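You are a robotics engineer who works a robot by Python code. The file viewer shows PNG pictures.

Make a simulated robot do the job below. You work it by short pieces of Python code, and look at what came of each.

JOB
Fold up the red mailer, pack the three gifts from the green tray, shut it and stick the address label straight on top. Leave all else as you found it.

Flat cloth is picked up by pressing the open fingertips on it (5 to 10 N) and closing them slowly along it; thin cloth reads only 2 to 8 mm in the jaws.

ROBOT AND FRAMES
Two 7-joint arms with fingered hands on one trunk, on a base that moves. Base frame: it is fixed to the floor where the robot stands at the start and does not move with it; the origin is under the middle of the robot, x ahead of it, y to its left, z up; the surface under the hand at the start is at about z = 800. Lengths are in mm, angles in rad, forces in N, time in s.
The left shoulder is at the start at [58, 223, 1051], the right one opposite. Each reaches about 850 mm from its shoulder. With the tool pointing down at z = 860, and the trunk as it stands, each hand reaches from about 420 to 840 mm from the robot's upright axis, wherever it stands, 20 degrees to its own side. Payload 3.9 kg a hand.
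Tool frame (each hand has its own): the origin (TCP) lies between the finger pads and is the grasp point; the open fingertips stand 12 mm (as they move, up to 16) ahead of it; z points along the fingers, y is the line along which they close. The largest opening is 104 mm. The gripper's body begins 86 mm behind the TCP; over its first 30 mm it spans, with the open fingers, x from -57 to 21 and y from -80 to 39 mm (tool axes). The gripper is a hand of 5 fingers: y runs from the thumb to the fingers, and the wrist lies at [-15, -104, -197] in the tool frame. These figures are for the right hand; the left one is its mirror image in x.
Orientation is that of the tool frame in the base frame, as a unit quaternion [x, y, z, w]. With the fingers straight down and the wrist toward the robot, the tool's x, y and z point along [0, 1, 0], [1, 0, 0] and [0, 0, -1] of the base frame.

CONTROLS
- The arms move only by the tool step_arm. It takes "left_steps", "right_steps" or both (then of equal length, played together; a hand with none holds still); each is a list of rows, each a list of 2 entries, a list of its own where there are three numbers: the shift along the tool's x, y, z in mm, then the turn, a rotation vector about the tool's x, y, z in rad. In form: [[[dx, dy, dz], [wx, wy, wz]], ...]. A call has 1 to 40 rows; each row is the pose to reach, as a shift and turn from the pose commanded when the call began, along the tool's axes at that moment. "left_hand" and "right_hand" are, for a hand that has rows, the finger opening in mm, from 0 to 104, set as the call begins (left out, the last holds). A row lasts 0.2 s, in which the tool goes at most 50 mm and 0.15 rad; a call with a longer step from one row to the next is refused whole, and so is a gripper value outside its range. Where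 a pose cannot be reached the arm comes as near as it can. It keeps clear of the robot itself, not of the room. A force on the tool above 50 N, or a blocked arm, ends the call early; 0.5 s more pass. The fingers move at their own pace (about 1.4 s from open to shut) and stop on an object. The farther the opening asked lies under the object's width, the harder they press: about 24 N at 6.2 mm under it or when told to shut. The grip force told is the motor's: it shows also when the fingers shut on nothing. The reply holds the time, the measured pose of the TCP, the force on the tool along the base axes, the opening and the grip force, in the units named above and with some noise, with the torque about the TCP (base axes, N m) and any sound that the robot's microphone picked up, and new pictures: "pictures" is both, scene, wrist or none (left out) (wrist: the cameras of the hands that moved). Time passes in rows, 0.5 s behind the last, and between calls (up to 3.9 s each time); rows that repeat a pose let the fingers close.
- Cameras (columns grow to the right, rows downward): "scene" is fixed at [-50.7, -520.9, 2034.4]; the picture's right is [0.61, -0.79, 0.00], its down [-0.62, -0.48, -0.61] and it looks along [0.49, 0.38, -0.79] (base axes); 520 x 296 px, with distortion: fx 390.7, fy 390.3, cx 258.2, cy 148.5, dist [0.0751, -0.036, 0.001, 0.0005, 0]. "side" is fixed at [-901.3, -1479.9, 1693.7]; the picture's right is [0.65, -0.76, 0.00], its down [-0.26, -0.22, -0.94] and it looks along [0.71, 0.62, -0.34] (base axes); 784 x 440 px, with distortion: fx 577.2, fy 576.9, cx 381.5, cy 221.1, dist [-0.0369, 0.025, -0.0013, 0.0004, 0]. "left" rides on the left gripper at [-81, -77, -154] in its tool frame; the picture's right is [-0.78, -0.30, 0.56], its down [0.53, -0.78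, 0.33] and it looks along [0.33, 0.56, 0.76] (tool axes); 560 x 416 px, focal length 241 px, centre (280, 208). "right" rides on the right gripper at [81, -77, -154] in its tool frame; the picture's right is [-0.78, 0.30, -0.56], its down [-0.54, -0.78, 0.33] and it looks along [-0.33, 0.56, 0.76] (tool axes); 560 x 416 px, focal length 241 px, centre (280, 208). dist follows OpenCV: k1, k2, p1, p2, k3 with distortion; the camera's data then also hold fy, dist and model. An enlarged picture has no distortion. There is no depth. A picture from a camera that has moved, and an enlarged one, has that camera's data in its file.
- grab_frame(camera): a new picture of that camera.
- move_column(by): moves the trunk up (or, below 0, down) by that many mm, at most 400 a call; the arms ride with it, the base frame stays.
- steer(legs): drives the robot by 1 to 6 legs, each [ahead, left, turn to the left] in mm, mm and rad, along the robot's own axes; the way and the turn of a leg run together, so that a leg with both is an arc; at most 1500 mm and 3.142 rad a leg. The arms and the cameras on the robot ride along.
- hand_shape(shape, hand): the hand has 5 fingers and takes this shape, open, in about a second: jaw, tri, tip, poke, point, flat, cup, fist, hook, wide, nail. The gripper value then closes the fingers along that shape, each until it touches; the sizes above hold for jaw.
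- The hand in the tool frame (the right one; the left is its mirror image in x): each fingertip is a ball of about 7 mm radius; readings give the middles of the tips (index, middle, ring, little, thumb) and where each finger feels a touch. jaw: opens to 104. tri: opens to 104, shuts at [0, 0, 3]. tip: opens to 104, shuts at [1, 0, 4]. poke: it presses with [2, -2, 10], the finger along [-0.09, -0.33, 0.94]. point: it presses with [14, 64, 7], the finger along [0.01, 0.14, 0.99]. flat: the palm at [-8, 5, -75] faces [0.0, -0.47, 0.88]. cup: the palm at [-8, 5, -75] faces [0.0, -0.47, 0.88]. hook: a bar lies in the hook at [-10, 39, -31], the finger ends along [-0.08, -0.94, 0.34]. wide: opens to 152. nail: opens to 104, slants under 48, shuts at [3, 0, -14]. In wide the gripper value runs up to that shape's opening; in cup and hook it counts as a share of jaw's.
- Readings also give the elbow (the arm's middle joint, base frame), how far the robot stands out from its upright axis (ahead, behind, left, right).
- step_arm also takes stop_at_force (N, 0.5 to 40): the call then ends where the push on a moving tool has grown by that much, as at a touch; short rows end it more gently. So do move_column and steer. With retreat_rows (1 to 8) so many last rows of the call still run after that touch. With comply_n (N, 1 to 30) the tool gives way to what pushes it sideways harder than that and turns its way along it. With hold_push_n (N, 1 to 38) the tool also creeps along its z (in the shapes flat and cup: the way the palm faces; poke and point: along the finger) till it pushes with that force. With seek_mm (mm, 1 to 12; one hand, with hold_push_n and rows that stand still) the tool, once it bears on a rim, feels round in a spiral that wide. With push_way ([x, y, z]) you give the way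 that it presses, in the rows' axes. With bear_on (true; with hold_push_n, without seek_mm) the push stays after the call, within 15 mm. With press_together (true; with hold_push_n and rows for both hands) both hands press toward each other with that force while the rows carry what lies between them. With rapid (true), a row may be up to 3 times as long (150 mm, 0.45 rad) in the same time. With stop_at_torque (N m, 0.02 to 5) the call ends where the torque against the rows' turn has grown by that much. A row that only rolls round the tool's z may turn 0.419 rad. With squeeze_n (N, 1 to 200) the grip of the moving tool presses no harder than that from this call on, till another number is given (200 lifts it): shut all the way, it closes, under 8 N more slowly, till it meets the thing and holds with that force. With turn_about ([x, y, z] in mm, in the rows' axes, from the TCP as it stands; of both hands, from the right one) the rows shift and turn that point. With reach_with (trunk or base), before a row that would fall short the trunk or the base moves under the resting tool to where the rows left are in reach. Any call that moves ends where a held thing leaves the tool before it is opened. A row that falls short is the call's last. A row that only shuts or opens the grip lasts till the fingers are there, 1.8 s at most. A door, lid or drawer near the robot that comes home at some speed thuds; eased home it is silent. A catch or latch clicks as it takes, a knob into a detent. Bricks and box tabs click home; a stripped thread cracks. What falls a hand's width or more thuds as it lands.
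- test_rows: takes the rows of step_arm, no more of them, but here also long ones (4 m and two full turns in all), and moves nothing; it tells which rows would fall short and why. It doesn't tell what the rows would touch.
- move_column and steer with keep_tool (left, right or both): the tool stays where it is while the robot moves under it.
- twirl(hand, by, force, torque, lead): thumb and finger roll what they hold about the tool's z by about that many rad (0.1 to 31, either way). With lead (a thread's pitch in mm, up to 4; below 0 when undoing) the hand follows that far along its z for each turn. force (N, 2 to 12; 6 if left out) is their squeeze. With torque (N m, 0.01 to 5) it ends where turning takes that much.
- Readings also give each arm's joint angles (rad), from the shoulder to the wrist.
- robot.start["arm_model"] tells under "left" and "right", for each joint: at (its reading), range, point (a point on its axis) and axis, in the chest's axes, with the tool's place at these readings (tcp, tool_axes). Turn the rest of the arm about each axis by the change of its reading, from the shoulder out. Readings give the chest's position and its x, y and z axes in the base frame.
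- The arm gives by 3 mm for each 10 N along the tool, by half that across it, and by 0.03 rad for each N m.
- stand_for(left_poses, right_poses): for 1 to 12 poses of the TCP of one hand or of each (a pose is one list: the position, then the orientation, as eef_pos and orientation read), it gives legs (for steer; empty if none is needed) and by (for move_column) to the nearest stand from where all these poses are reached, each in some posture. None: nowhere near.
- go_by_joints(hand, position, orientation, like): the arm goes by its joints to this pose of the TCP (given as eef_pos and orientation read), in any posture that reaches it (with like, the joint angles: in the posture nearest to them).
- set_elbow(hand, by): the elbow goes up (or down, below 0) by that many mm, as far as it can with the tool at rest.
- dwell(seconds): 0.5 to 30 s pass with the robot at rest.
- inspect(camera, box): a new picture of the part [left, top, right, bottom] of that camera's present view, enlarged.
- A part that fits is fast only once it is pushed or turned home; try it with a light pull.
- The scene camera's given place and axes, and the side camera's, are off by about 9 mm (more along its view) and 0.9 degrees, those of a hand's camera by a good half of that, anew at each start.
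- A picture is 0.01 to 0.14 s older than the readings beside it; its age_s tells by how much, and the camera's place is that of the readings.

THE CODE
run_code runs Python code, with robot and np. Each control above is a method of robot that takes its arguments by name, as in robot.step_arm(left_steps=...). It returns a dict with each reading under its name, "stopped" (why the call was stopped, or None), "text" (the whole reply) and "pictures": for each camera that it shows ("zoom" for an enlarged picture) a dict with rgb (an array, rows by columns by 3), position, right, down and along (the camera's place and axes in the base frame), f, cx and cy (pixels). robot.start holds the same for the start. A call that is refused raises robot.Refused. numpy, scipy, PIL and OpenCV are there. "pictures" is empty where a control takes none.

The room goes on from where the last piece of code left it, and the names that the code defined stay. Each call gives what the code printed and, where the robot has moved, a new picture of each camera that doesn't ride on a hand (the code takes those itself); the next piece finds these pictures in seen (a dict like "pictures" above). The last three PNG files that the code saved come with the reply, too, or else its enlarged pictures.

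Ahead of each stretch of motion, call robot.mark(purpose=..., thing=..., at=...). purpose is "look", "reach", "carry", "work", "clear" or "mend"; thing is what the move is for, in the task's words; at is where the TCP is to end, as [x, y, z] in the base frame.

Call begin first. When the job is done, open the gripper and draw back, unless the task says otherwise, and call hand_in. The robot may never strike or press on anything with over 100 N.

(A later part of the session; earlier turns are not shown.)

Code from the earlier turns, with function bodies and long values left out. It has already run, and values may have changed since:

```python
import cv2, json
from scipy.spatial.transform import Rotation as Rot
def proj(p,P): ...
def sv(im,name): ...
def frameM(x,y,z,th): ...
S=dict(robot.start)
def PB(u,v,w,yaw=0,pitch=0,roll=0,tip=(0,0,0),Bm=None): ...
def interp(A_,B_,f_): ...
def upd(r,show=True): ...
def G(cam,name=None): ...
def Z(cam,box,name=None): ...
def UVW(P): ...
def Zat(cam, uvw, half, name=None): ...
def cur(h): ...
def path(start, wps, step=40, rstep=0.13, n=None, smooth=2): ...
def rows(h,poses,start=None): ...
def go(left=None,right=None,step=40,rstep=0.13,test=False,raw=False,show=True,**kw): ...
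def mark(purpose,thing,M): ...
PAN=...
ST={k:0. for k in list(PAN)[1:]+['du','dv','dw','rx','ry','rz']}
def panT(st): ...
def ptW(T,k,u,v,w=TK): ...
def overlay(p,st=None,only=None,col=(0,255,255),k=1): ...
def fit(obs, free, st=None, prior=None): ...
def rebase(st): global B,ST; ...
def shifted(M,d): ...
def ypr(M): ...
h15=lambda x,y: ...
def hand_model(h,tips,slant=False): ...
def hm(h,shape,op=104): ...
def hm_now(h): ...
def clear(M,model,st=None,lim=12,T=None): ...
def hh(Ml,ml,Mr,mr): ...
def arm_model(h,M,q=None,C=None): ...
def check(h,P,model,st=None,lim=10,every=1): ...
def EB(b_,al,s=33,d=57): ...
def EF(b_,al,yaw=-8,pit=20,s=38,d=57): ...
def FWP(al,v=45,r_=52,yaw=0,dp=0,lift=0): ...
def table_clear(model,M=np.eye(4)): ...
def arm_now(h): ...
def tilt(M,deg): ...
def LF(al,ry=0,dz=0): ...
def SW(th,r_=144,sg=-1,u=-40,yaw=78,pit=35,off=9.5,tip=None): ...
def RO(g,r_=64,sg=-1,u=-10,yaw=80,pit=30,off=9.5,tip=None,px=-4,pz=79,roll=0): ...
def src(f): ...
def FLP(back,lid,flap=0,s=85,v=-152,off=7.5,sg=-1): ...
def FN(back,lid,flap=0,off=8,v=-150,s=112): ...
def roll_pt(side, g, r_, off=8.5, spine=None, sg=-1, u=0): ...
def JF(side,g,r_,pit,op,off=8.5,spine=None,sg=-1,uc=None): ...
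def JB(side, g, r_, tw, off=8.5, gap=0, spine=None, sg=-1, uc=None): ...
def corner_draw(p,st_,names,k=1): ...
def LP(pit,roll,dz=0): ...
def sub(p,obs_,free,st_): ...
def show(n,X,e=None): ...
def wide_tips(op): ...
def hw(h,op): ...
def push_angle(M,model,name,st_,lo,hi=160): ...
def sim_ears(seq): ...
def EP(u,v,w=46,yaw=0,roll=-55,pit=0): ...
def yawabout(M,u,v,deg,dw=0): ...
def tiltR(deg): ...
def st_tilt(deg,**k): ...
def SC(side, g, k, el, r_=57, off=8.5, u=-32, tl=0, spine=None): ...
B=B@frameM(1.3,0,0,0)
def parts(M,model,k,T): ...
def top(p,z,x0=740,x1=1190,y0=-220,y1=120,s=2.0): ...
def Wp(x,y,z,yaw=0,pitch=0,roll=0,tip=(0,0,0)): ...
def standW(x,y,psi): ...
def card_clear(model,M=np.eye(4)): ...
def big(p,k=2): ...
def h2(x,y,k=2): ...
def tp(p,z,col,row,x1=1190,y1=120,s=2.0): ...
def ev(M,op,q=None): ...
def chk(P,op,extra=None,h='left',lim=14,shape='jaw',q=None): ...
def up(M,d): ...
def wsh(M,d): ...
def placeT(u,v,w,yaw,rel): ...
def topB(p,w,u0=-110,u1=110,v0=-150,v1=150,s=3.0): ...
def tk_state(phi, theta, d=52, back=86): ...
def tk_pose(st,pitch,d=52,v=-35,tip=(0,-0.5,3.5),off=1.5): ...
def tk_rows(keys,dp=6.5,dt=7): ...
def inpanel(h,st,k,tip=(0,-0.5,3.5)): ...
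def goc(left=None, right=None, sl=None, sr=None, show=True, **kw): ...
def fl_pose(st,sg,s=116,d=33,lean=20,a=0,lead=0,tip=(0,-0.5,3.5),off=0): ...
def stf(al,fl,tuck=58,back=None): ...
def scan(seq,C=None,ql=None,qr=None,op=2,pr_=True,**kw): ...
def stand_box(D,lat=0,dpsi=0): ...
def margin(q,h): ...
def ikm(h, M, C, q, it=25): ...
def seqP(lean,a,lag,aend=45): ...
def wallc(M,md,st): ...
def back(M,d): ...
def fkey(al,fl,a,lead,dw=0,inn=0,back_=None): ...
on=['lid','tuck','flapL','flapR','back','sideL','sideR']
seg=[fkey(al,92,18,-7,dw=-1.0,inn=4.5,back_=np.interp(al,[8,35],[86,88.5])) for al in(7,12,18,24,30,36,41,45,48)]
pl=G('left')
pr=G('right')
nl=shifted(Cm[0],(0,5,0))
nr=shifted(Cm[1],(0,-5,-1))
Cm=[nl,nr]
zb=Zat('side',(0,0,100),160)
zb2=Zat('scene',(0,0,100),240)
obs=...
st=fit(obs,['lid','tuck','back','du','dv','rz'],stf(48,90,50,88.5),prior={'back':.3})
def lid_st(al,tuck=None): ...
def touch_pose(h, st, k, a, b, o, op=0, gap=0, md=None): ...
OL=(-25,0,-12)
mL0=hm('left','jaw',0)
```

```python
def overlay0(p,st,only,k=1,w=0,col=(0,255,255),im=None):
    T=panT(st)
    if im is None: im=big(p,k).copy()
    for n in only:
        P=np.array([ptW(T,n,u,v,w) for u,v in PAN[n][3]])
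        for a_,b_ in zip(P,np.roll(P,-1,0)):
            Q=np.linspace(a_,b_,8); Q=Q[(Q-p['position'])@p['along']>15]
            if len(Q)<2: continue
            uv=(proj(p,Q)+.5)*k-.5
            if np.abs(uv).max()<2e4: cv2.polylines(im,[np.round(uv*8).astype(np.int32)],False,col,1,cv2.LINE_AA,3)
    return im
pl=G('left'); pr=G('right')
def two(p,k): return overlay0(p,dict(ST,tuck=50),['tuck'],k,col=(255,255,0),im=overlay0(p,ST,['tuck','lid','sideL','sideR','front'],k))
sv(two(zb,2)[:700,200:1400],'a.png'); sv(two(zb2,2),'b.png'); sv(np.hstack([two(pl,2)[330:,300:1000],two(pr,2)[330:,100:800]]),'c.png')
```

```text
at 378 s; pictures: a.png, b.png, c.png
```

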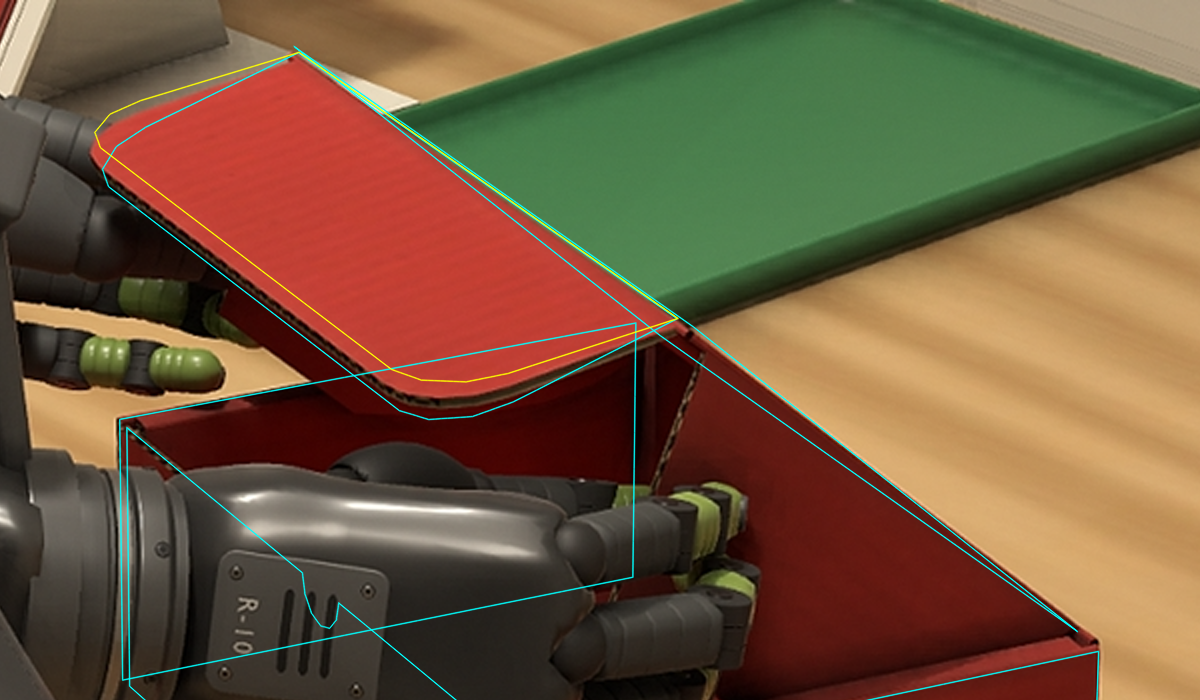

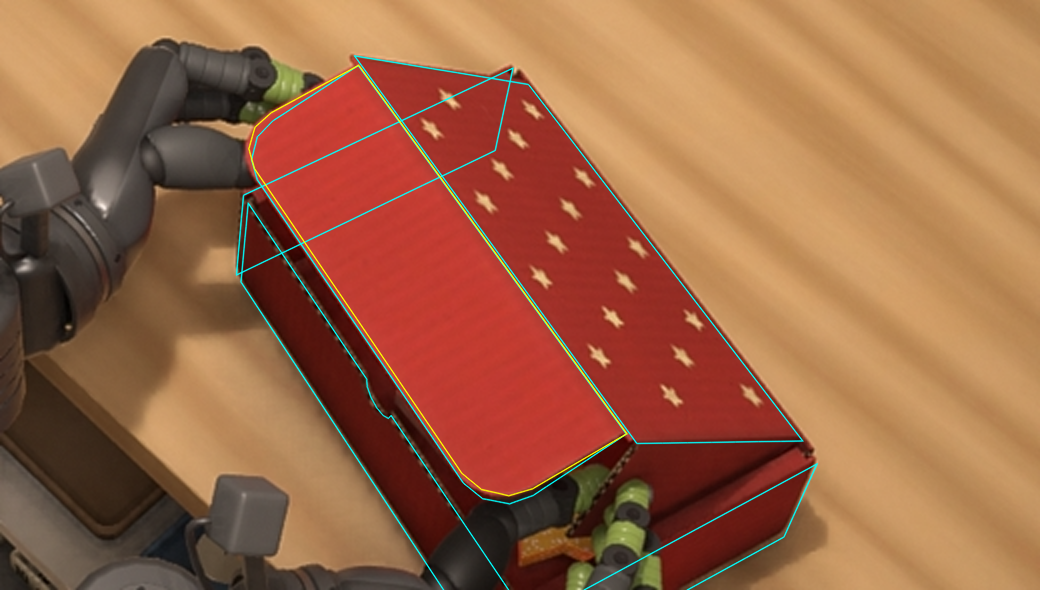

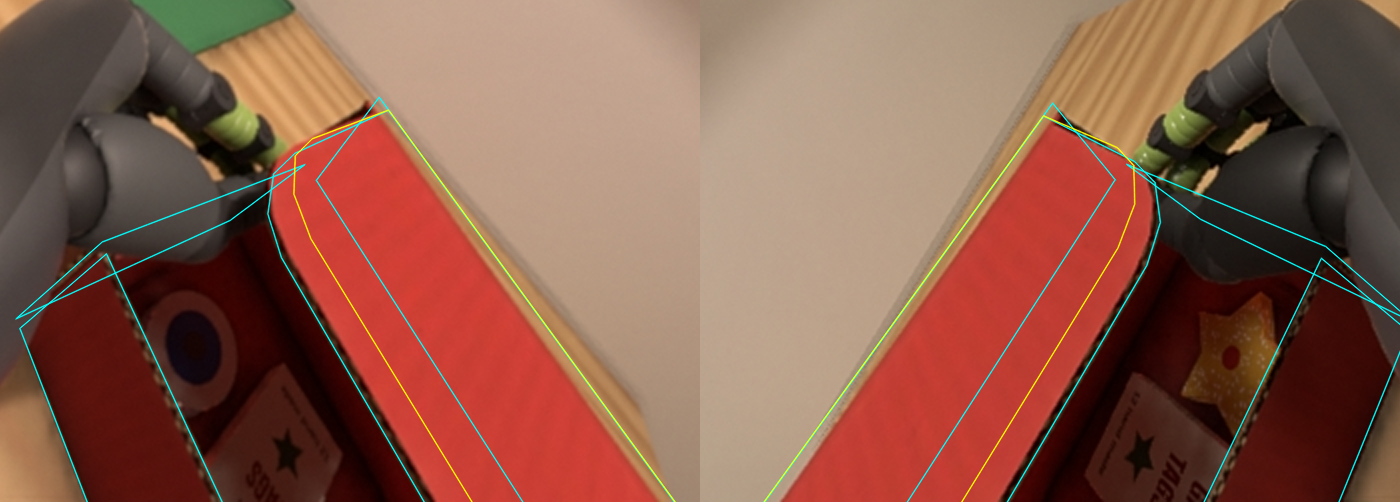

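```python
ST.update(lid=49.9,tuck=52.5,flapL=89,flapR=89)
OL=(-15,0,-8)
c0=cur('left'); TL,nm=touch_pose('left',ST,'lid',151.5+75,25,OL,gap=14)
w1=shifted(back(c0,34),(0,3,4)); u1=UVW(w1[:3,3]); print(u1)
Pl=[shifted(c0,(0,-1,0)),shifted(back(c0,6),(0,-1,1)),shifted(back(c0,20),(0,0,2)),w1]+path(w1,[PB(-66,168,150,50,4,-66),PB(-30,178,200,28,6,-45),PB(22,120,200,2,3,-22),shifted(TL,(4,22,18)),TL],step=34,rstep=0.125)
chk(Pl,14,lim=22)
md=hm('left','jaw',14)
for M in Pl[:9]: print(UVW(M[:3,3]).round(0),{k:v for k,v in clear(M,md,ST,16).items()})
print([hh(M,md,cur('right'),hm_now('right'))[0] for M in Pl],UVW(TL[:3,3]))
n=len(Pl); Pr=[shifted(Cm[1],(0,-1,0))]+[shifted(Cm[1],(0,-2,-0.5))]*(n-1)
r=robot.test_rows(left_steps=rows('left',Pl),right_steps=rows('right',Pr,Cm[1])); print(r['text'])
```

```text
[-66.77421384 128.60285495 136.43280633]
left 22 rows; ik 0.3 {'tuck': (10, 'thumb1', 1), 'earFL': (16, 'little3', 0), 'sideL': (10, 'little3', 0), 'spineL': (11, 'little3', 0), 'rollL': (16, 'little3', 0), 'flapL': (1, 'thumb3', 1), 'card': (236, 'little1', 11), 'card*': (308, 'forearm', 0), 'lid': (10, 'thumb3', 21)} q_end [ 1.78  0.26 -1.33  1.06  1.26 -1.19  0.58]
[-35. 113. 126.] {'tuck': (11, 'thumb1'), 'earFL': (16, 'little3'), 'sideL': (10, 'little3'), 'spineL': (11, 'little3'), 'rollL': (16, 'little3'), 'flapL': (3, 'thumb3')}
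[-41. 115. 128.] {'tuck': (10, 'thumb1'), 'sideL': (13, 'little3'), 'spineL': (14, 'little3'), 'flapL': (1, 'thumb3')}
[-54. 121. 132.] {'tuck': (13, 'thumb2'), 'flapL': (3, 'thumb3')}
[-67. 129. 136.] {'tuck': (15, 'thumb2'), 'flapL': (16, 'thumb3')}
[-67. 136. 139.] {}
[-66. 149. 143.] {}
[-66. 161. 148.] {}
[-62. 169. 155.] {}
[-54. 171. 167.] {}
[56, 58, 65, 75, 94, 127, 159, 185, 205, 226, 241, 250, 243, 236, 230, 225, 220, 205, 186, 167, 146, 130] [ 44.80317948  23.33274032 146.67539254]
every row is in reach
left fingertips at the last pose, as now bent (base frame): [[632.0, -292.0, 943.0], [643.0, -280.0, 941.0], [652.0, -265.0, 943.0], [660.0, -251.0, 953.0], [625.0, -278.0, 943.0]]
right fingertips at the last pose, as now bent (base frame): [[513.0, -380.0, 930.0], [508.0, -379.0, 915.0], [505.0, -378.0, 899.0], [489.0, -377.0, 887.0], [512.0, -365.0, 924.0]]
at 378 s; pictures: scene, side
```

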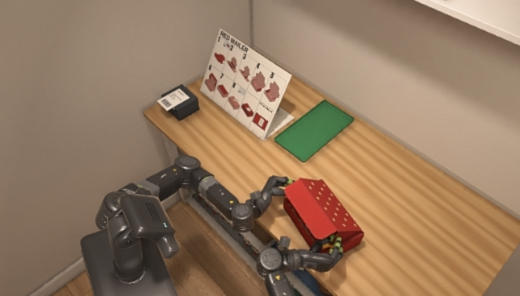

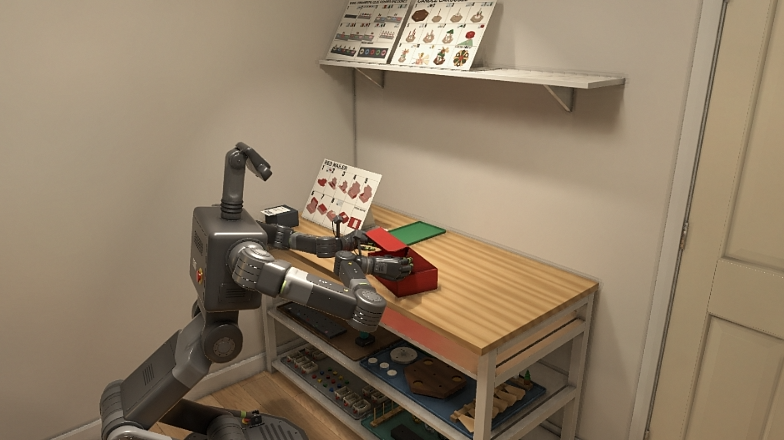

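```python
mark('reach','red mailer lid',TL)
r=upd(robot.step_arm(left_steps=rows('left',Pl),right_steps=rows('right',Pr,Cm[1]),left_hand=14)); Rc=Pr[-1]
print(S['right_moment'])
zb=Zat('side',(0,0,100),160); zb2=Zat('scene',(0,0,100),240); pl=G('left'); pr=G('right')
O5=['tuck','lid','sideL','sideR','front']
sv(overlay0(zb,ST,O5,2)[:800,200:1400],'a.png'); sv(overlay0(zb2,ST,O5,2),'b.png'); sv(np.hstack([overlay0(pl,ST,O5,1),overlay0(pr,ST,O5,1)]),'c.png')
```

```text
t 384.1 stopped: None
  l uvw [ 43.6  21.  146.7] F [-0.   0.1  0.2] w 13.3 g 0.1 q [1.7, 0.25, -1.19, 1.09, 1.15, -1.26, 0.56]
  r uvw [ -33.5 -111.4  126.2] F [0.1 0.  0.9] w 0.1 g 6.8 q [1.25, 0.54, -1.37, 2.01, -0.27, -1.7, 2.92]
  > right_touch: [[6.0, 0.1, 5.5], [-11.0, -1.6, 5.0], [-27.1, -2.6, 2.7], -, [-0.6, -6.0, -2.0]]
  > left joints allow a turn about the tool's z of: [0.873, -1.222]
  > right joints allow a turn about the tool's z of: [1.745, -3.84]
  > stops so far: 1, the hardest at 50 N
[0.01, 0.01, -0.05]
at 384 s; pictures: scene, side, a.png, b.png, c.png
```

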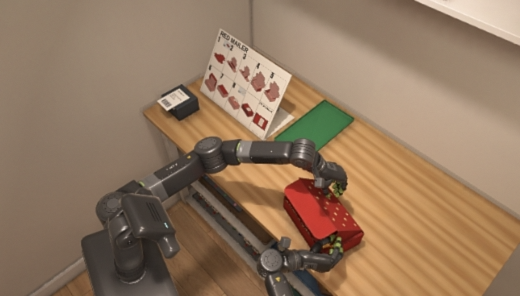

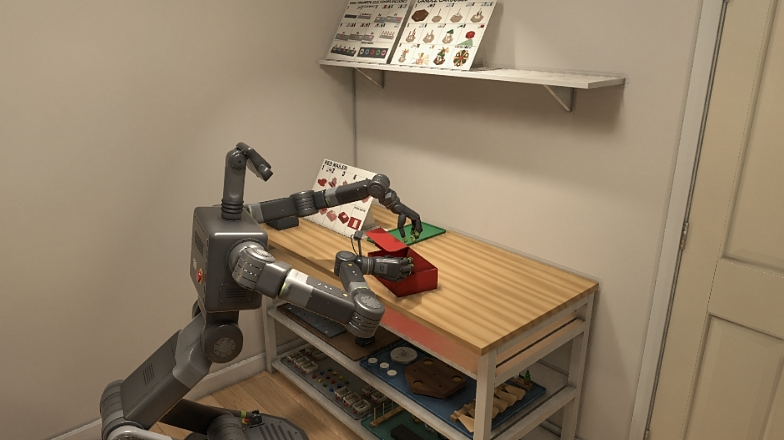

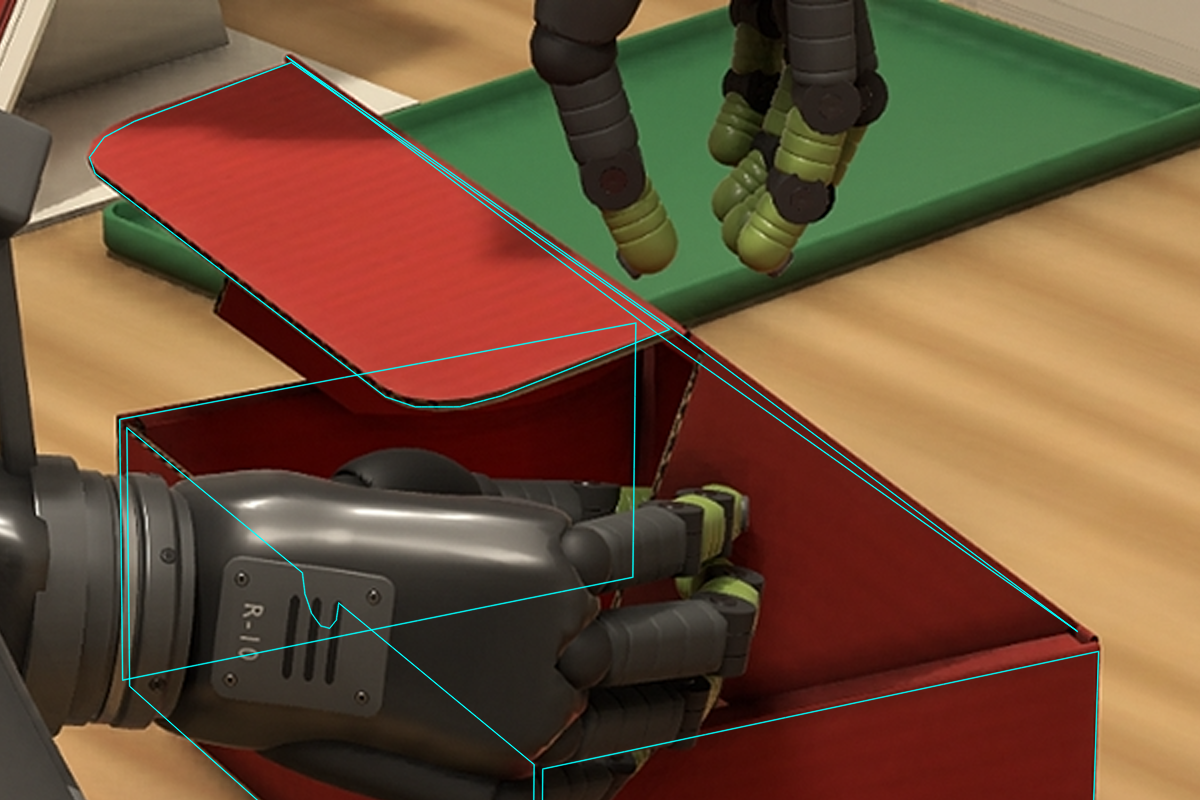

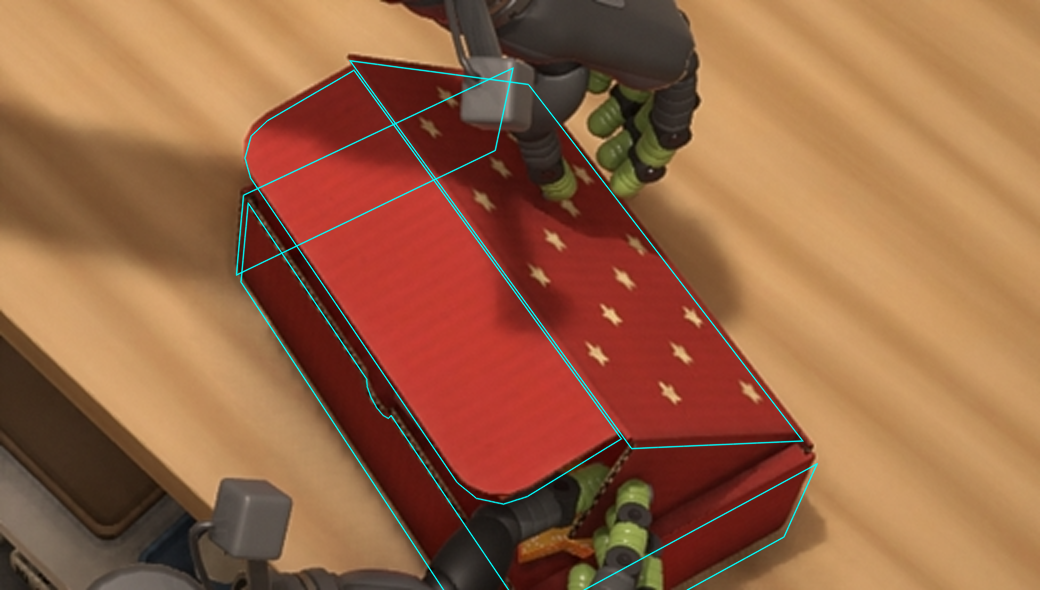

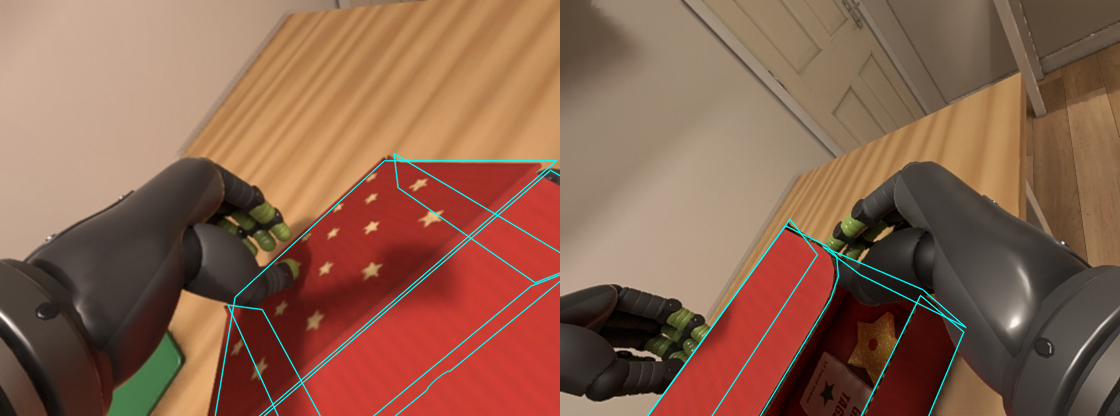

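```python
B=B@frameM(0,1.5,0,0)
T1,nm=touch_pose('left',ST,'lid',151.5+75,23,OL,gap=-1.5)
c0=cur('left'); Pl=[interp(c0,T1,.45),interp(c0,T1,.8),T1]
mark('work','red mailer lid',T1)
r=go(left=Pl,raw=True,left_hand=0,squeeze_n=200); Lc=T1
print(UVW(T1[:3,3]),S['left_fingertips'])
```

```text
t 385.2 stopped: None
  l uvw [ 34.7  21.4 133.6] F [ 0.7 -0.4  1.2] w 0.0 g 23.8 q [1.68, 0.28, -1.19, 1.16, 1.13, -1.26, 0.62]
  r uvw [ -33.6 -112.9  125.9] F [-0.9 -0.4  1.3] w 0.0 g 7.1 q [1.25, 0.54, -1.37, 2.01, -0.27, -1.7, 2.92]
  > right_touch: [[6.4, -0.5, 5.6], [-11.3, -0.8, 5.8], [-26.8, -2.6, 2.6], -, [-0.3, -6.8, -2.2]]
  > left joints allow a turn about the tool's z of: [1.047, -1.396]
  > stops so far: 1, the hardest at 50 N
[ 34.56827284  21.33274032 135.03508817] [[-6.8, 4.7, 4.1], [11.3, 2.5, 3.2], [28.3, 4.4, -0.3], [43.3, 6.7, -12.2], [0.7, -3.3, 2.0]]
at 385 s; pictures: scene, side
```

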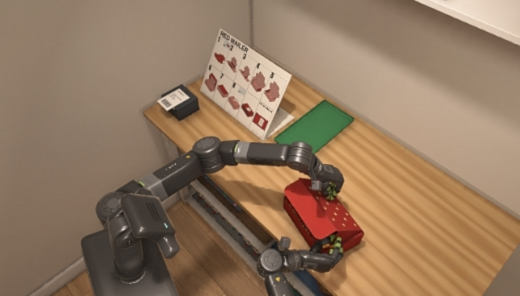

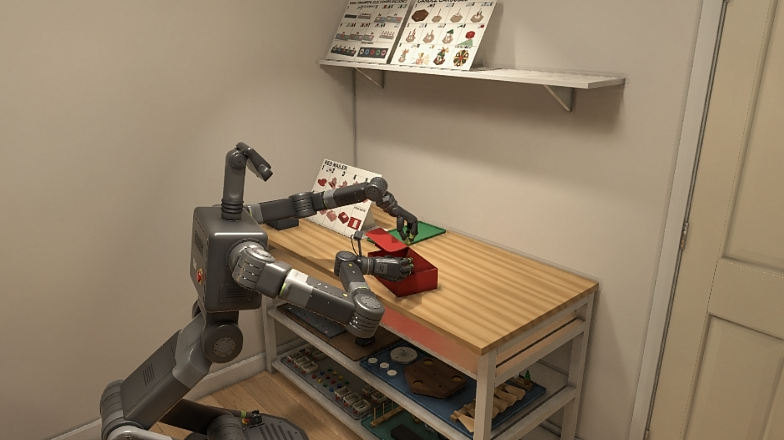

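```python
mLs=hm_now('left'); tt=np.array(S['left_fingertips'],float); tt[:,0]*=-1; mRs=hand_model('right',tt); TIPS=tt
def tp2(h,st,k,a,b,o,ref,gap=0):
    # the foot of fingertip 'ref' lies at (a,b) of panel k; the nearest fingertip stands 'gap' off its outer face
    md=mLs if h=='left' else mRs; t=TIPS[ref]*([-1,1,1] if h=='left' else 1)
    T=panT(st); n=-T[k][:3,2]; M=PB(0,0,0,*o); Pm=md[0]@M[:3,:3].T; tipm=np.array([nm[-1]=='3' for nm in md[2]])
    dd=np.where(tipm,(Pm-M[:3,:3]@t)@n-md[1],1e9); M[:3,3]=ptW(T,k,a,b,0)+n*(gap-dd.min())-M[:3,:3]@t; return M
def LP(al,gap=-2.5,s=75): return tp2('left',lid_st(al),'lid',151.5+s,23,OL,4,gap)
ORt=(5,35,0)
def RP(al,th,d,gap=0): return tp2('right',lid_st(al,th),'tuck',301.7+d,5,ORt,0,gap)
print(UVW(cur('left')[:3,3]).round(1),UVW(LP(48.7,0)[:3,3]).round(1))
q=np.array([1.6,.5,-1.2,1.6,.6,-1.5,1.0])
for al,th,d in((57,52,44),(57,70,43),(57,90,41),(57,108,39),(62,108,39),(67,108,39),(70,108,39)):
    M=RP(al,th,d); st=lid_st(al,th); am,q,e=arm_model('right',M,q); T=panT(st)
    print(al,th,UVW(M[:3,3]).round(0),round(e),np.round(q,1),{k:v[0] for k,v in parts(M,mRs,'tuck',T).items() if v[0]<8},'front',clear(M,mRs,st,99).get('front'),hh(LP(al),mLs,M,mRs),'tip',UVW(ptW(T,'tuck',369,0,0)).round(1))
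c0=cur('right'); w1=shifted(back(c0,34),(0,-3,4)); TR=RP(57,52.5,44,12)
Pr=[shifted(c0,(0,1.5,0)),shifted(back(c0,6),(0,2,1)),shifted(back(c0,20),(0,1,2)),w1]+path(w1,[PB(-85,-150,152,-50,8,64),PB(-118,-130,182,-25,22,38),PB(-116,-50,182,-3,33,8),TR],step=30,rstep=0.125)
n=len(Pr); als=np.r_[[48.7]*5,np.linspace(48.7,57,8)[1:],[57]*(n-12)]; gaps=np.r_[-0.5,-1.5,-1.5,-1.5,-1.5,[-2.5]*(n-5)]; ss=np.interp(als,[48.7,57],[75,73.5])
Pl=[LP(a,g,s_) for a,g,s_ in zip(als,gaps,ss)]
md=hm('right','jaw',14)
for M,ML_,a in zip(Pr,Pl,als): print(round(a),UVW(M[:3,3]).round(0),clear(M,md,lid_st(a),14),hh(ML_,mLs,M,md)[0])
r=robot.test_rows(left_steps=rows('left',Pl),right_steps=rows('right',Pr)); print(r['text'])
```

```text
[ 34.7  21.4 133.6] [ 30.8  21.7 135.2]
57 52 [-98.  -2. 154.] 0 [ 1.5  0.4 -1.3  2.1  0.2 -1.7  1.4] {'thumb3': 0, 'middle3': 1, 'index3': 2, 'ring3': 5} front (70, 'thumb3') (48, 'cam', 'middle1') tip [-112.2   -0.   138. ]
57 70 [-93.  -2. 140.] 0 [ 1.5  0.4 -1.4  2.1  0.2 -1.7  1.4] {'index3': 0, 'middle3': 0, 'thumb3': 1, 'ring3': 3, 'middle2': 5} front (54, 'thumb3') (59, 'cam', 'middle1') tip [-102.7   -0.   119.2]
57 90 [-84.  -2. 130.] 0 [ 1.5  0.4 -1.4  2.   0.1 -1.6  1.4] {'middle2': 0, 'middle3': 0, 'index3': 1, 'ring2': 1, 'ring3': 1, 'index2': 3, 'thumb3': 4} front (43, 'thumb3') (56, 'thumb1', 'index2') tip [-86.   -0.  102.9]
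57 108 [-78.  -2. 125.] 0 [ 1.5  0.4 -1.4  2.   0.1 -1.6  1.4] {'middle2': 0, 'middle3': 0, 'ring2': 0, 'ring3': 0, 'index3': 3, 'index2': 3, 'middle1': 7} front (38, 'thumb3') (51, 'thumb1', 'index1') tip [-66.9   0.   93.9]
62 108 [-83.  -2. 112.] 0 [ 1.4  0.4 -1.4  2.   0.1 -1.6  1.4] {'ring2': 0, 'ring3': 0, 'middle2': 0, 'middle3': 0, 'index3': 3, 'index2': 3, 'middle1': 5} front (26, 'thumb3') (54, 'thumb1', 'index1') tip [-67.9   0.   81.2]
67 108 [-88.  -2.  99.] 0 [ 1.4  0.4 -1.4  2.   0.1 -1.6  1.4] {'ring2': 0, 'ring3': 0, 'middle2': 1, 'middle3': 1, 'middle1': 3, 'index3': 4, 'index2': 4, 'ring1': 6} front (15, 'middle3') (57, 'thumb1', 'index1') tip [-67.7  -0.   68.5]
70 108 [-90.  -2.  90.] 0 [ 1.4  0.4 -1.4  2.   0.  -1.6  1.4] {'ring2': 0, 'ring3': 0, 'middle2': 1, 'middle3': 1, 'middle1': 2, 'index3': 4, 'index2': 4, 'ring1': 4} front (8, 'middle3') (58, 'thumb1', 'index1') tip [-67.1   0.   60.8]
49 [ -34. -111.  126.] {'tuck': (10, 'thumb1'), 'sideR': (9, 'little3'), 'spineR': (9, 'little3'), 'flapR': (4, 'index3')} 116
49 [ -39. -113.  128.] {'tuck': (10, 'thumb1'), 'sideR': (12, 'little3'), 'spineR': (12, 'little3'), 'flapR': (3, 'thumb3')} 120
49 [ -52. -119.  132.] {'tuck': (13, 'thumb2'), 'flapR': (2, 'thumb3')} 132
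49 [ -65. -128.  136.] {} 146
49 [ -69. -133.  140.] {} 149
50 [ -77. -141.  146.] {} 148
51 [ -84. -149.  151.] {} 150
52 [ -92. -146.  158.] {} 146
53 [ -99. -141.  165.] {} 142
55 [-106. -137.  172.] {} 140
56 [-114. -132.  178.] {} 137
57 [-118. -123.  182.] {} 123
57 [-117. -108.  182.] {} 104
57 [-117.  -93.  182.] {} 85
57 [-117.  -77.  182.] {} 67
57 [-116.  -62.  182.] {} 52
57 [-114.  -44.  180.] {} 41
57 [-107.  -18.  171.] {} 39
57 [-102.   -2.  165.] {'tuck': (8, 'thumb3')} 40
every row is in reach
left fingertips at the last pose, as now bent (base frame): [[613.0, -283.0, 923.0], [623.0, -268.0, 922.0], [634.0, -255.0, 922.0], [646.0, -243.0, 932.0], [611.0, -272.0, 924.0]]
right fingertips at the last pose, as now bent (base frame): [[497.0, -243.0, 964.0], [490.0, -258.0, 964.0], [483.0, -273.0, 965.0], [471.0, -284.0, 975.0], [483.0, -244.0, 956.0]]
at 385 s; pictures: scene, side
```

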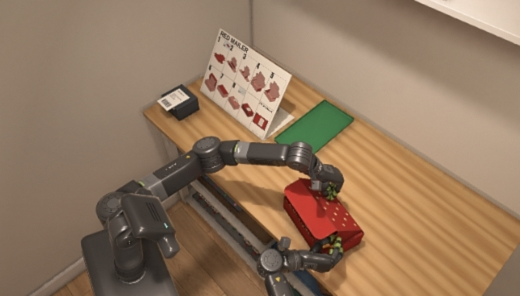

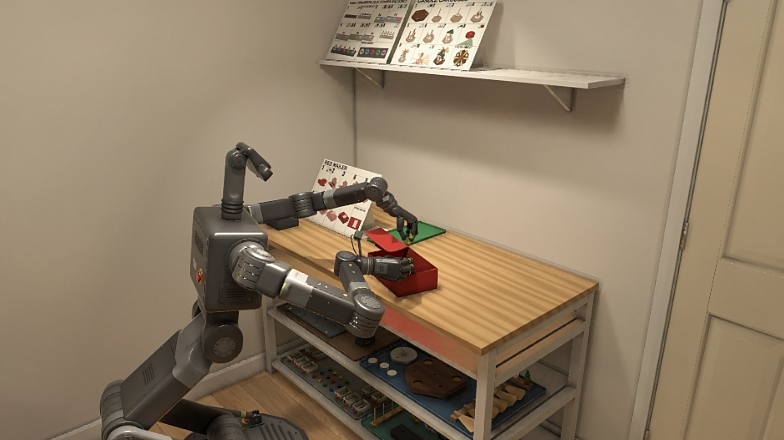

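```python
mark('reach','red mailer tuck flap',TR)
r=go(left=Pl,right=Pr,raw=True,right_hand=14); Lc=Pl[-1]; Rc=Pr[-1]
print(UVW(Lc[:3,3]).round(1),UVW(Rc[:3,3]).round(1))
st=lid_st(57)
zb=Zat('side',(0,0,100),160); zb2=Zat('scene',(0,0,100),240); pl=G('left'); pr=G('right')
sv(overlay0(zb,st,O5,2)[:800,200:1400],'a.png'); sv(overlay0(zb2,st,O5,2),'b.png'); sv(np.hstack([overlay0(pl,st,O5,1),overlay0(pr,st,O5,1)]),'c.png')
```

```text
t 389.5 stopped: None
  l uvw [ 23.7  23.3 125.6] F [ 0.2 -0.2  3. ] w 0.0 g 24.0 q [1.66, 0.31, -1.2, 1.24, 1.11, -1.27, 0.66]
  r uvw [-102.9   -2.1  164. ] F [-0.8 -0.1 -0.2] w 12.7 g 0.1 q [1.64, 0.38, -1.42, 2.12, 0.28, -1.69, 1.45]
  > right_touch: [-, -, -, -, [2.7, -18.5, 12.6]]
  > left joints allow a turn about the tool's z of: [1.222, -1.396]
  > right joints allow a turn about the tool's z of: [1.396, -4.363]
  > stops so far: 1, the hardest at 50 N
[ 23.   21.7 124.5] [-102.3   -2.3  164.9]
at 390 s; pictures: scene, side, a.png, b.png, c.png
```

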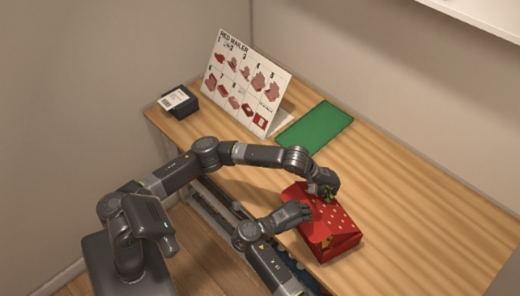

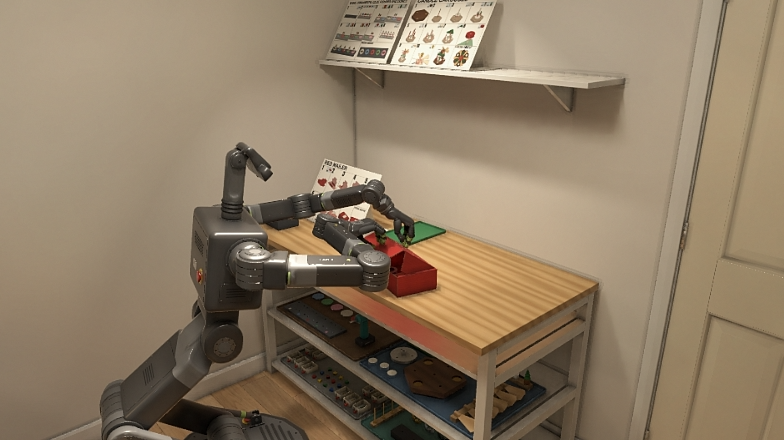

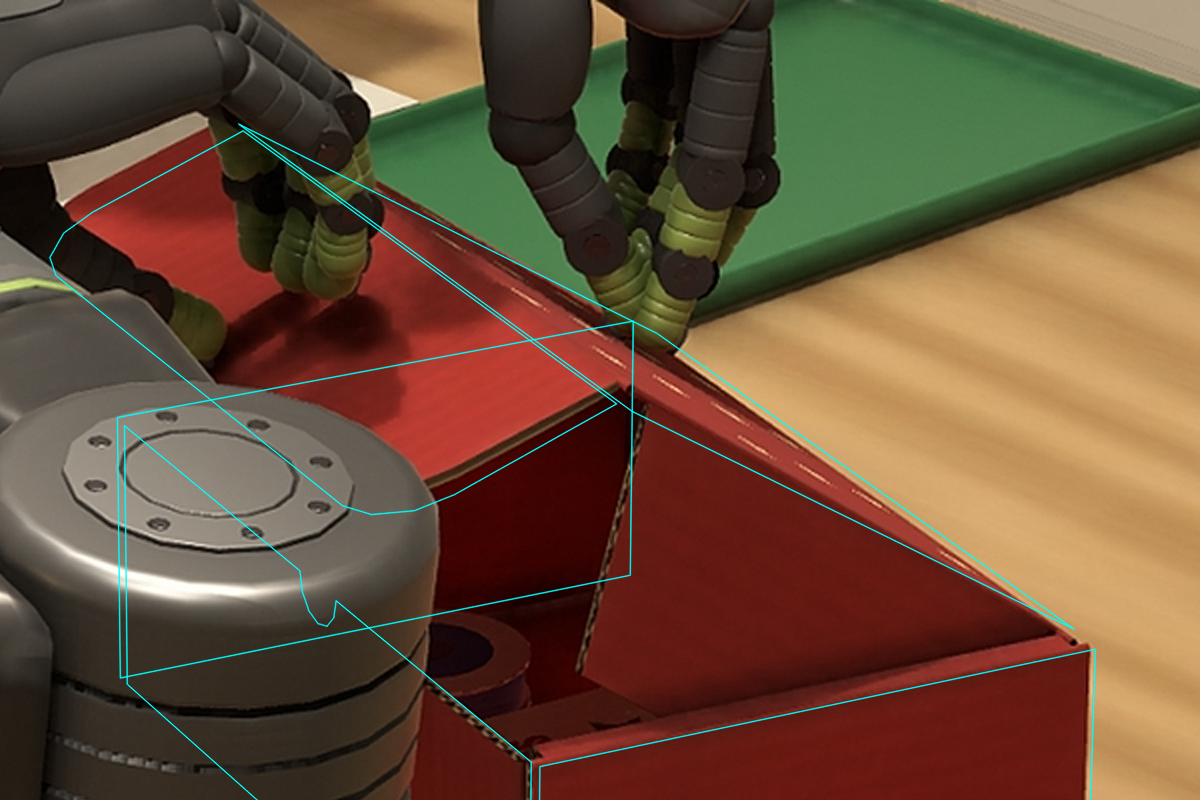

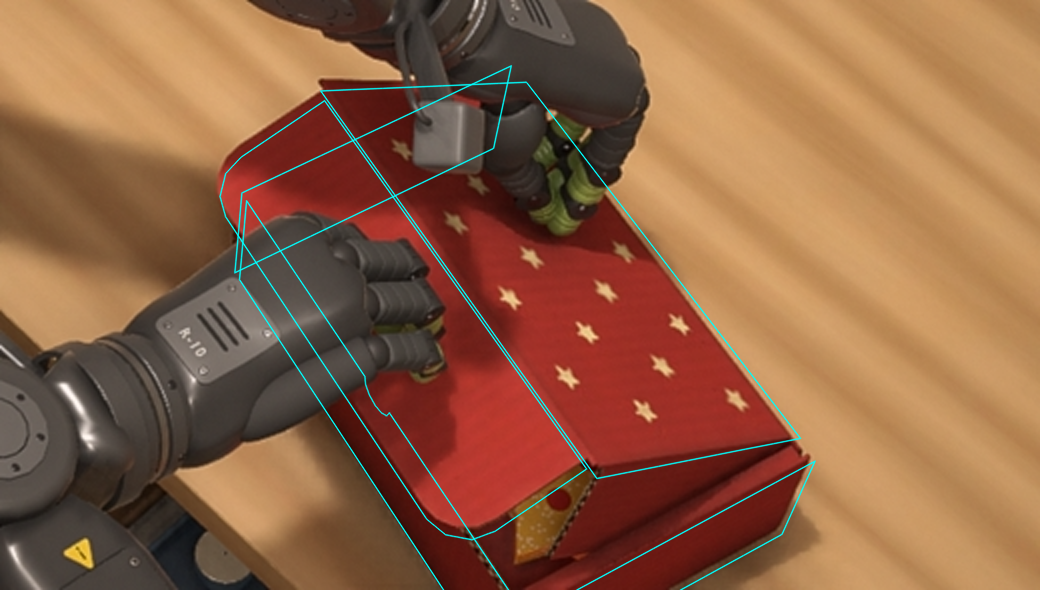

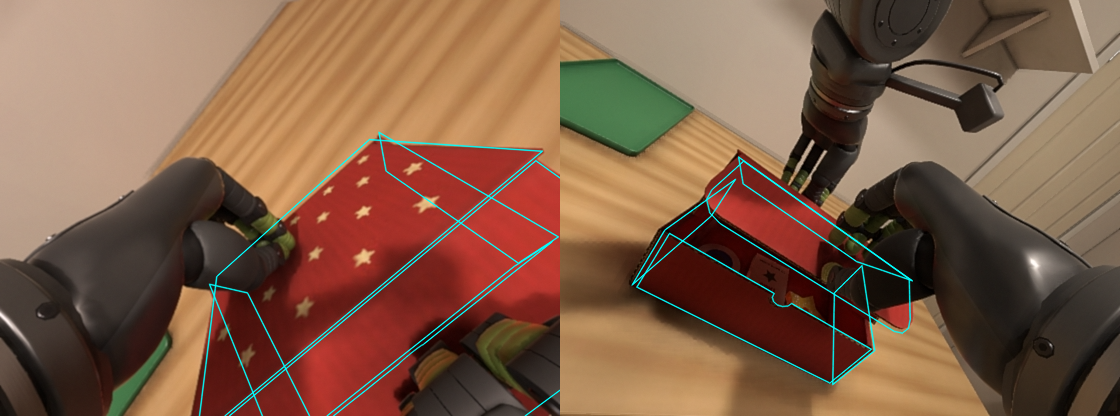

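```python
zr=Z('right',[55,140,375,378]); sv(big(zr,2),'r.png')
obs=[(zb,h2(1289,648),'sideR',(77.8,-197.5,0)),(zb,h2(731,762),'sideR',(-77.8,-197.5,0)),(zb,h2(828,388),'lid',(303,-111,0)),(zb,h2(781,672),'flapR',(271.6,-175.5,0)),(zb,h2(650,468),'tuck',(310,-104.5,0),(345,-104.5,0)),
 (zb2,h2(320,80),'lid',(303,111,0)),(zb2,h2(809,457),'sideR',(77.8,-197.5,0)),(zb2,h2(596,468),'lid',(303,-111,0))]
st=fit(obs,['lid','tuck','du','dv','rz'],lid_st(55),prior={'rz':.3})
sv(overlay0(zr,st,O5+['flapL'],2),'c.png')
```

```text
{'lid': 56.0, 'tuck': 53.1, 'du': -1.5, 'dv': 2.0, 'rz': -0.2} res [-1.  -1.1 -0.7 -0.5  0.7 -0.1  0.6  1.3  0.  -0.3 -1.   0.1  0.5  0.6
  0.6]
at 390 s; pictures: r.png, c.png
```

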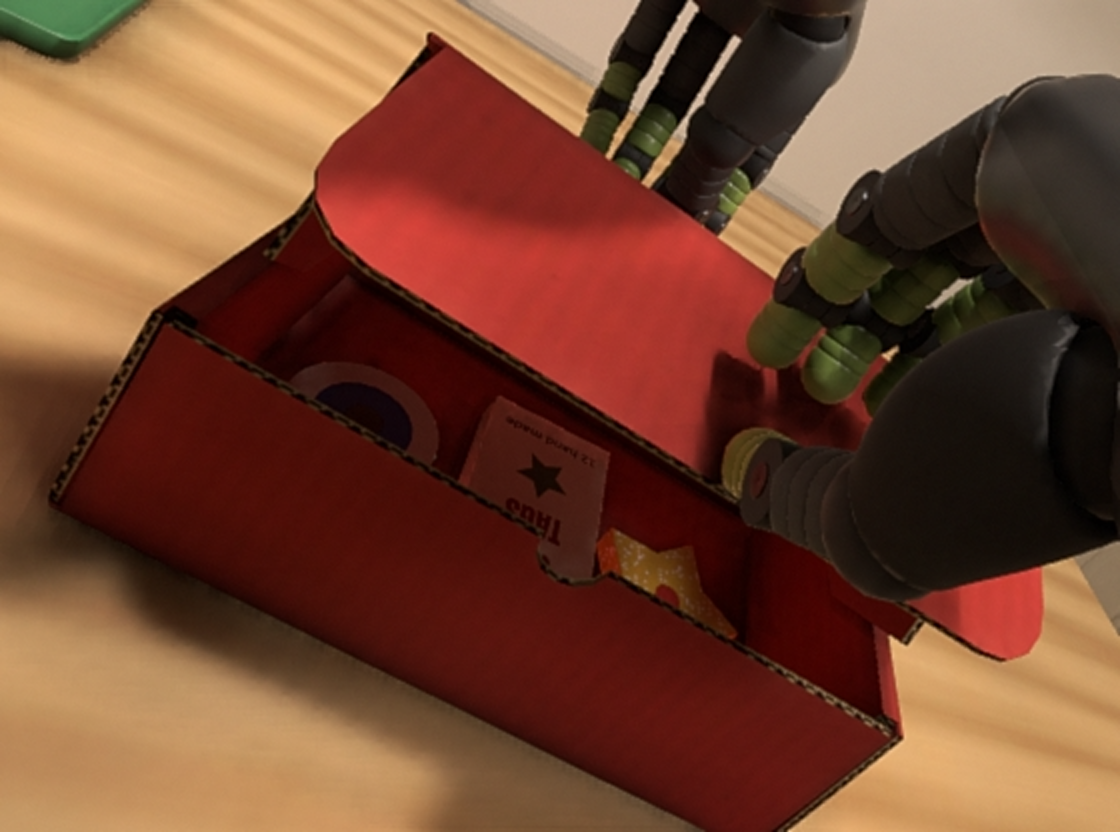

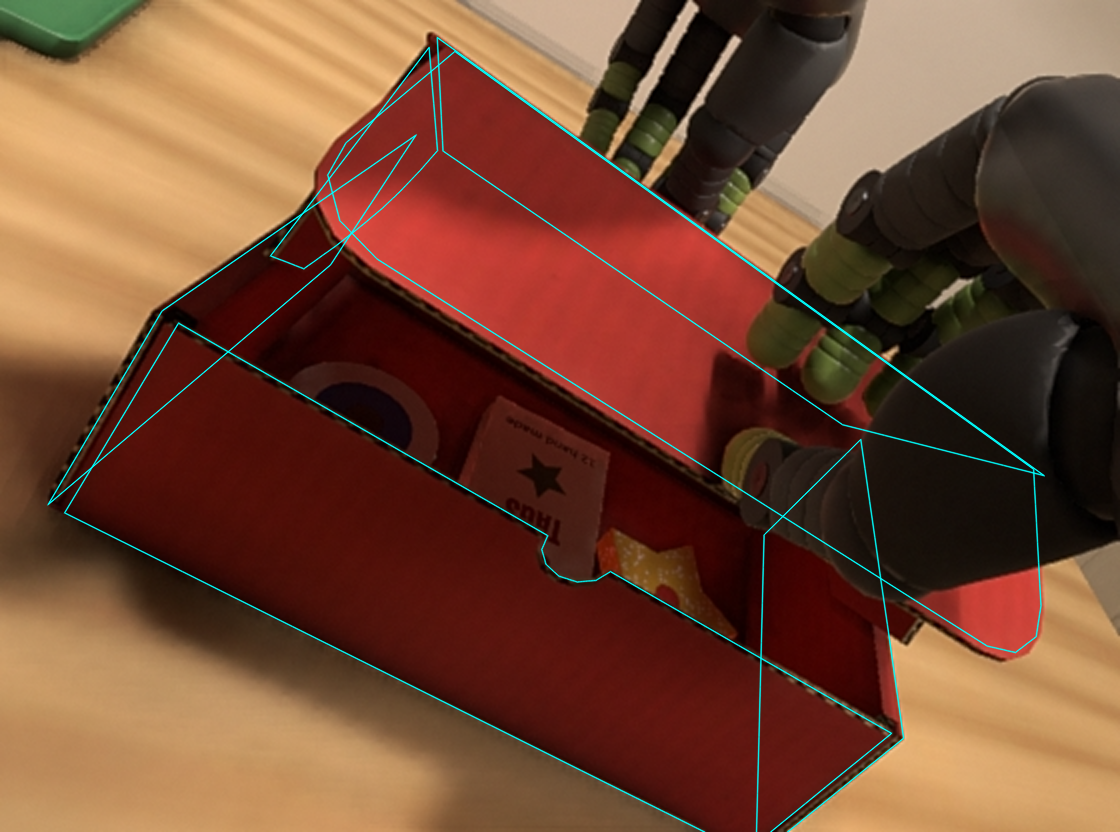

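```python
st['tuck']=54.5; rebase(st); AL=ST['back']+ST['lid']-90
def hinge_rot(M,deg):
    T=panT(ST); p=ptW(T,'lid',151.5,0,1.5); Rm=Rot.from_rotvec(-B[:3,1]*np.radians(deg)).as_matrix(); Q=M.copy(); Q[:3,3]=p+Rm@(M[:3,3]-p); return Q
def RP(al,th,d,pit,gap=0): return tp2('right',lid_st(al,th),'tuck',301.7+d,5,(5,pit,0),0,gap)
KT=[(54.5,44,36,5),(56,44,37,0),(62,43.5,39,-.5),(69,43,42,-1),(76,42,45,-1.3),(83,41,48,-1.6),(90,40,51,-2),(96,39,53,-2.3),(101,38.5,55,-2.5),(105,38,56,-2.6),(107,38,57,-2.6)]
als=np.linspace(AL,AL+1.5,len(KT))
Pr=[RP(a,th,d,p_,g) for a,(th,d,p_,g) in zip(als,KT)]; Pl=[hinge_rot(Lc,a-AL) for a in als]
for M,ML_,a,k in zip(Pr,Pl,als,KT): print(k[0],UVW(M[:3,3]).round(0),{k_:v[0] for k_,v in parts(M,mRs,'tuck',panT(lid_st(a,k[0]))).items() if v[0]<3},hh(ML_,mLs,M,mRs)[0])
for al in(62,65,67,69):
    M=RP(al,107,38,57); print(al,clear(M,mRs,lid_st(al,107),30).get('front'),UVW(ptW(panT(lid_st(al,107)),'tuck',369,0,0)).round(1))
mark('work','red mailer tuck flap',Pr[-1])
r=upd(robot.step_arm(left_steps=rows('left',Pl,Lc),right_steps=rows('right',Pr),right_hand=0,squeeze_n=200)); Lc=Pl[-1]; Rc=Pr[-1]
print(UVW(Lc[:3,3]).round(1),UVW(Rc[:3,3]).round(1),S['right_fingertips'])
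st=lid_st(AL+1.5,107)
zb=Zat('side',(0,0,100),160); zb2=Zat('scene',(0,0,100),240); pr=G('right')
sv(overlay0(zb,st,O5,2)[:800,200:1400],'a.png'); sv(overlay0(zb2,st,O5,2),'b.png'); sv(overlay0(pr,st,O5,2),'c.png')
```

```text
B [ 583.5 -282.4  800.6] -23.46
54.5 [-97.  -2. 163.] {} 40
56 [-95.  -2. 157.] {'thumb3': 0, 'middle3': 1, 'index3': 2} 46
62 [-94.  -2. 151.] {'thumb3': 0, 'middle3': 0, 'index3': 1} 52
69 [-91.  -2. 144.] {'thumb3': -1, 'middle3': -1, 'index3': -1, 'ring3': 2} 59
76 [-88.  -2. 139.] {'middle3': -1, 'index3': -1, 'thumb3': -1, 'ring3': 1} 64
83 [-84.  -2. 135.] {'middle3': -2, 'index3': -1, 'thumb3': -1, 'ring3': 1} 62
90 [-80.  -2. 131.] {'middle3': -2, 'index3': -2, 'thumb3': -1, 'ring3': 0, 'middle2': 2} 60
96 [-76.  -2. 128.] {'middle3': -2, 'index3': -2, 'thumb3': -1, 'ring3': 0, 'middle2': 1} 58
101 [-72.  -2. 126.] {'middle3': -2, 'index3': -2, 'ring3': -1, 'middle2': -1, 'thumb3': 0, 'ring2': 1} 56
105 [-70.  -2. 125.] {'middle3': -3, 'index3': -3, 'middle2': -2, 'ring3': -1, 'thumb3': 0, 'ring2': 0, 'index2': 2} 54
107 [-69.  -2. 124.] {'middle3': -3, 'index3': -3, 'middle2': -2, 'ring3': -1, 'ring2': -1, 'thumb3': 0, 'index2': 2} 54
62 (22, 'thumb3') [-69.   -0.   81.4]
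65 (15, 'thumb3') [-69.1  -0.   73.7]
67 (11, 'thumb3') [-68.9  -0.   68.6]
69 (6, 'thumb3') [-68.5   0.   63.5]
t 392.2 stopped: None
  l uvw [ 24.9  20.2 125.9] F [ 2.7 -0.8  3.1] w 0.0 g 12.9 q [1.66, 0.31, -1.2, 1.24, 1.1, -1.27, 0.66]
  r uvw [-69.   -2.6 125. ] F [-4.5  0.6  0.7] w 0.0 g 24.0 q [1.51, 0.38, -1.7, 2.03, -0.35, -1.61, 1.68]
  > left joints allow a turn about the tool's z of: [1.222, -1.396]
  > right joints allow a turn about the tool's z of: [1.571, -2.094]
  > stops so far: 1, the hardest at 50 N
[ 23.3  19.8 123.1] [-68.7  -2.3 123.6] [[5.9, 0.8, 2.4], [-12.4, 3.9, 3.2], [-27.4, 3.9, -0.7], [-42.5, 4.8, -12.1], [-2.1, 4.6, -0.1]]
at 392 s; pictures: scene, side, a.png, b.png, c.png
```

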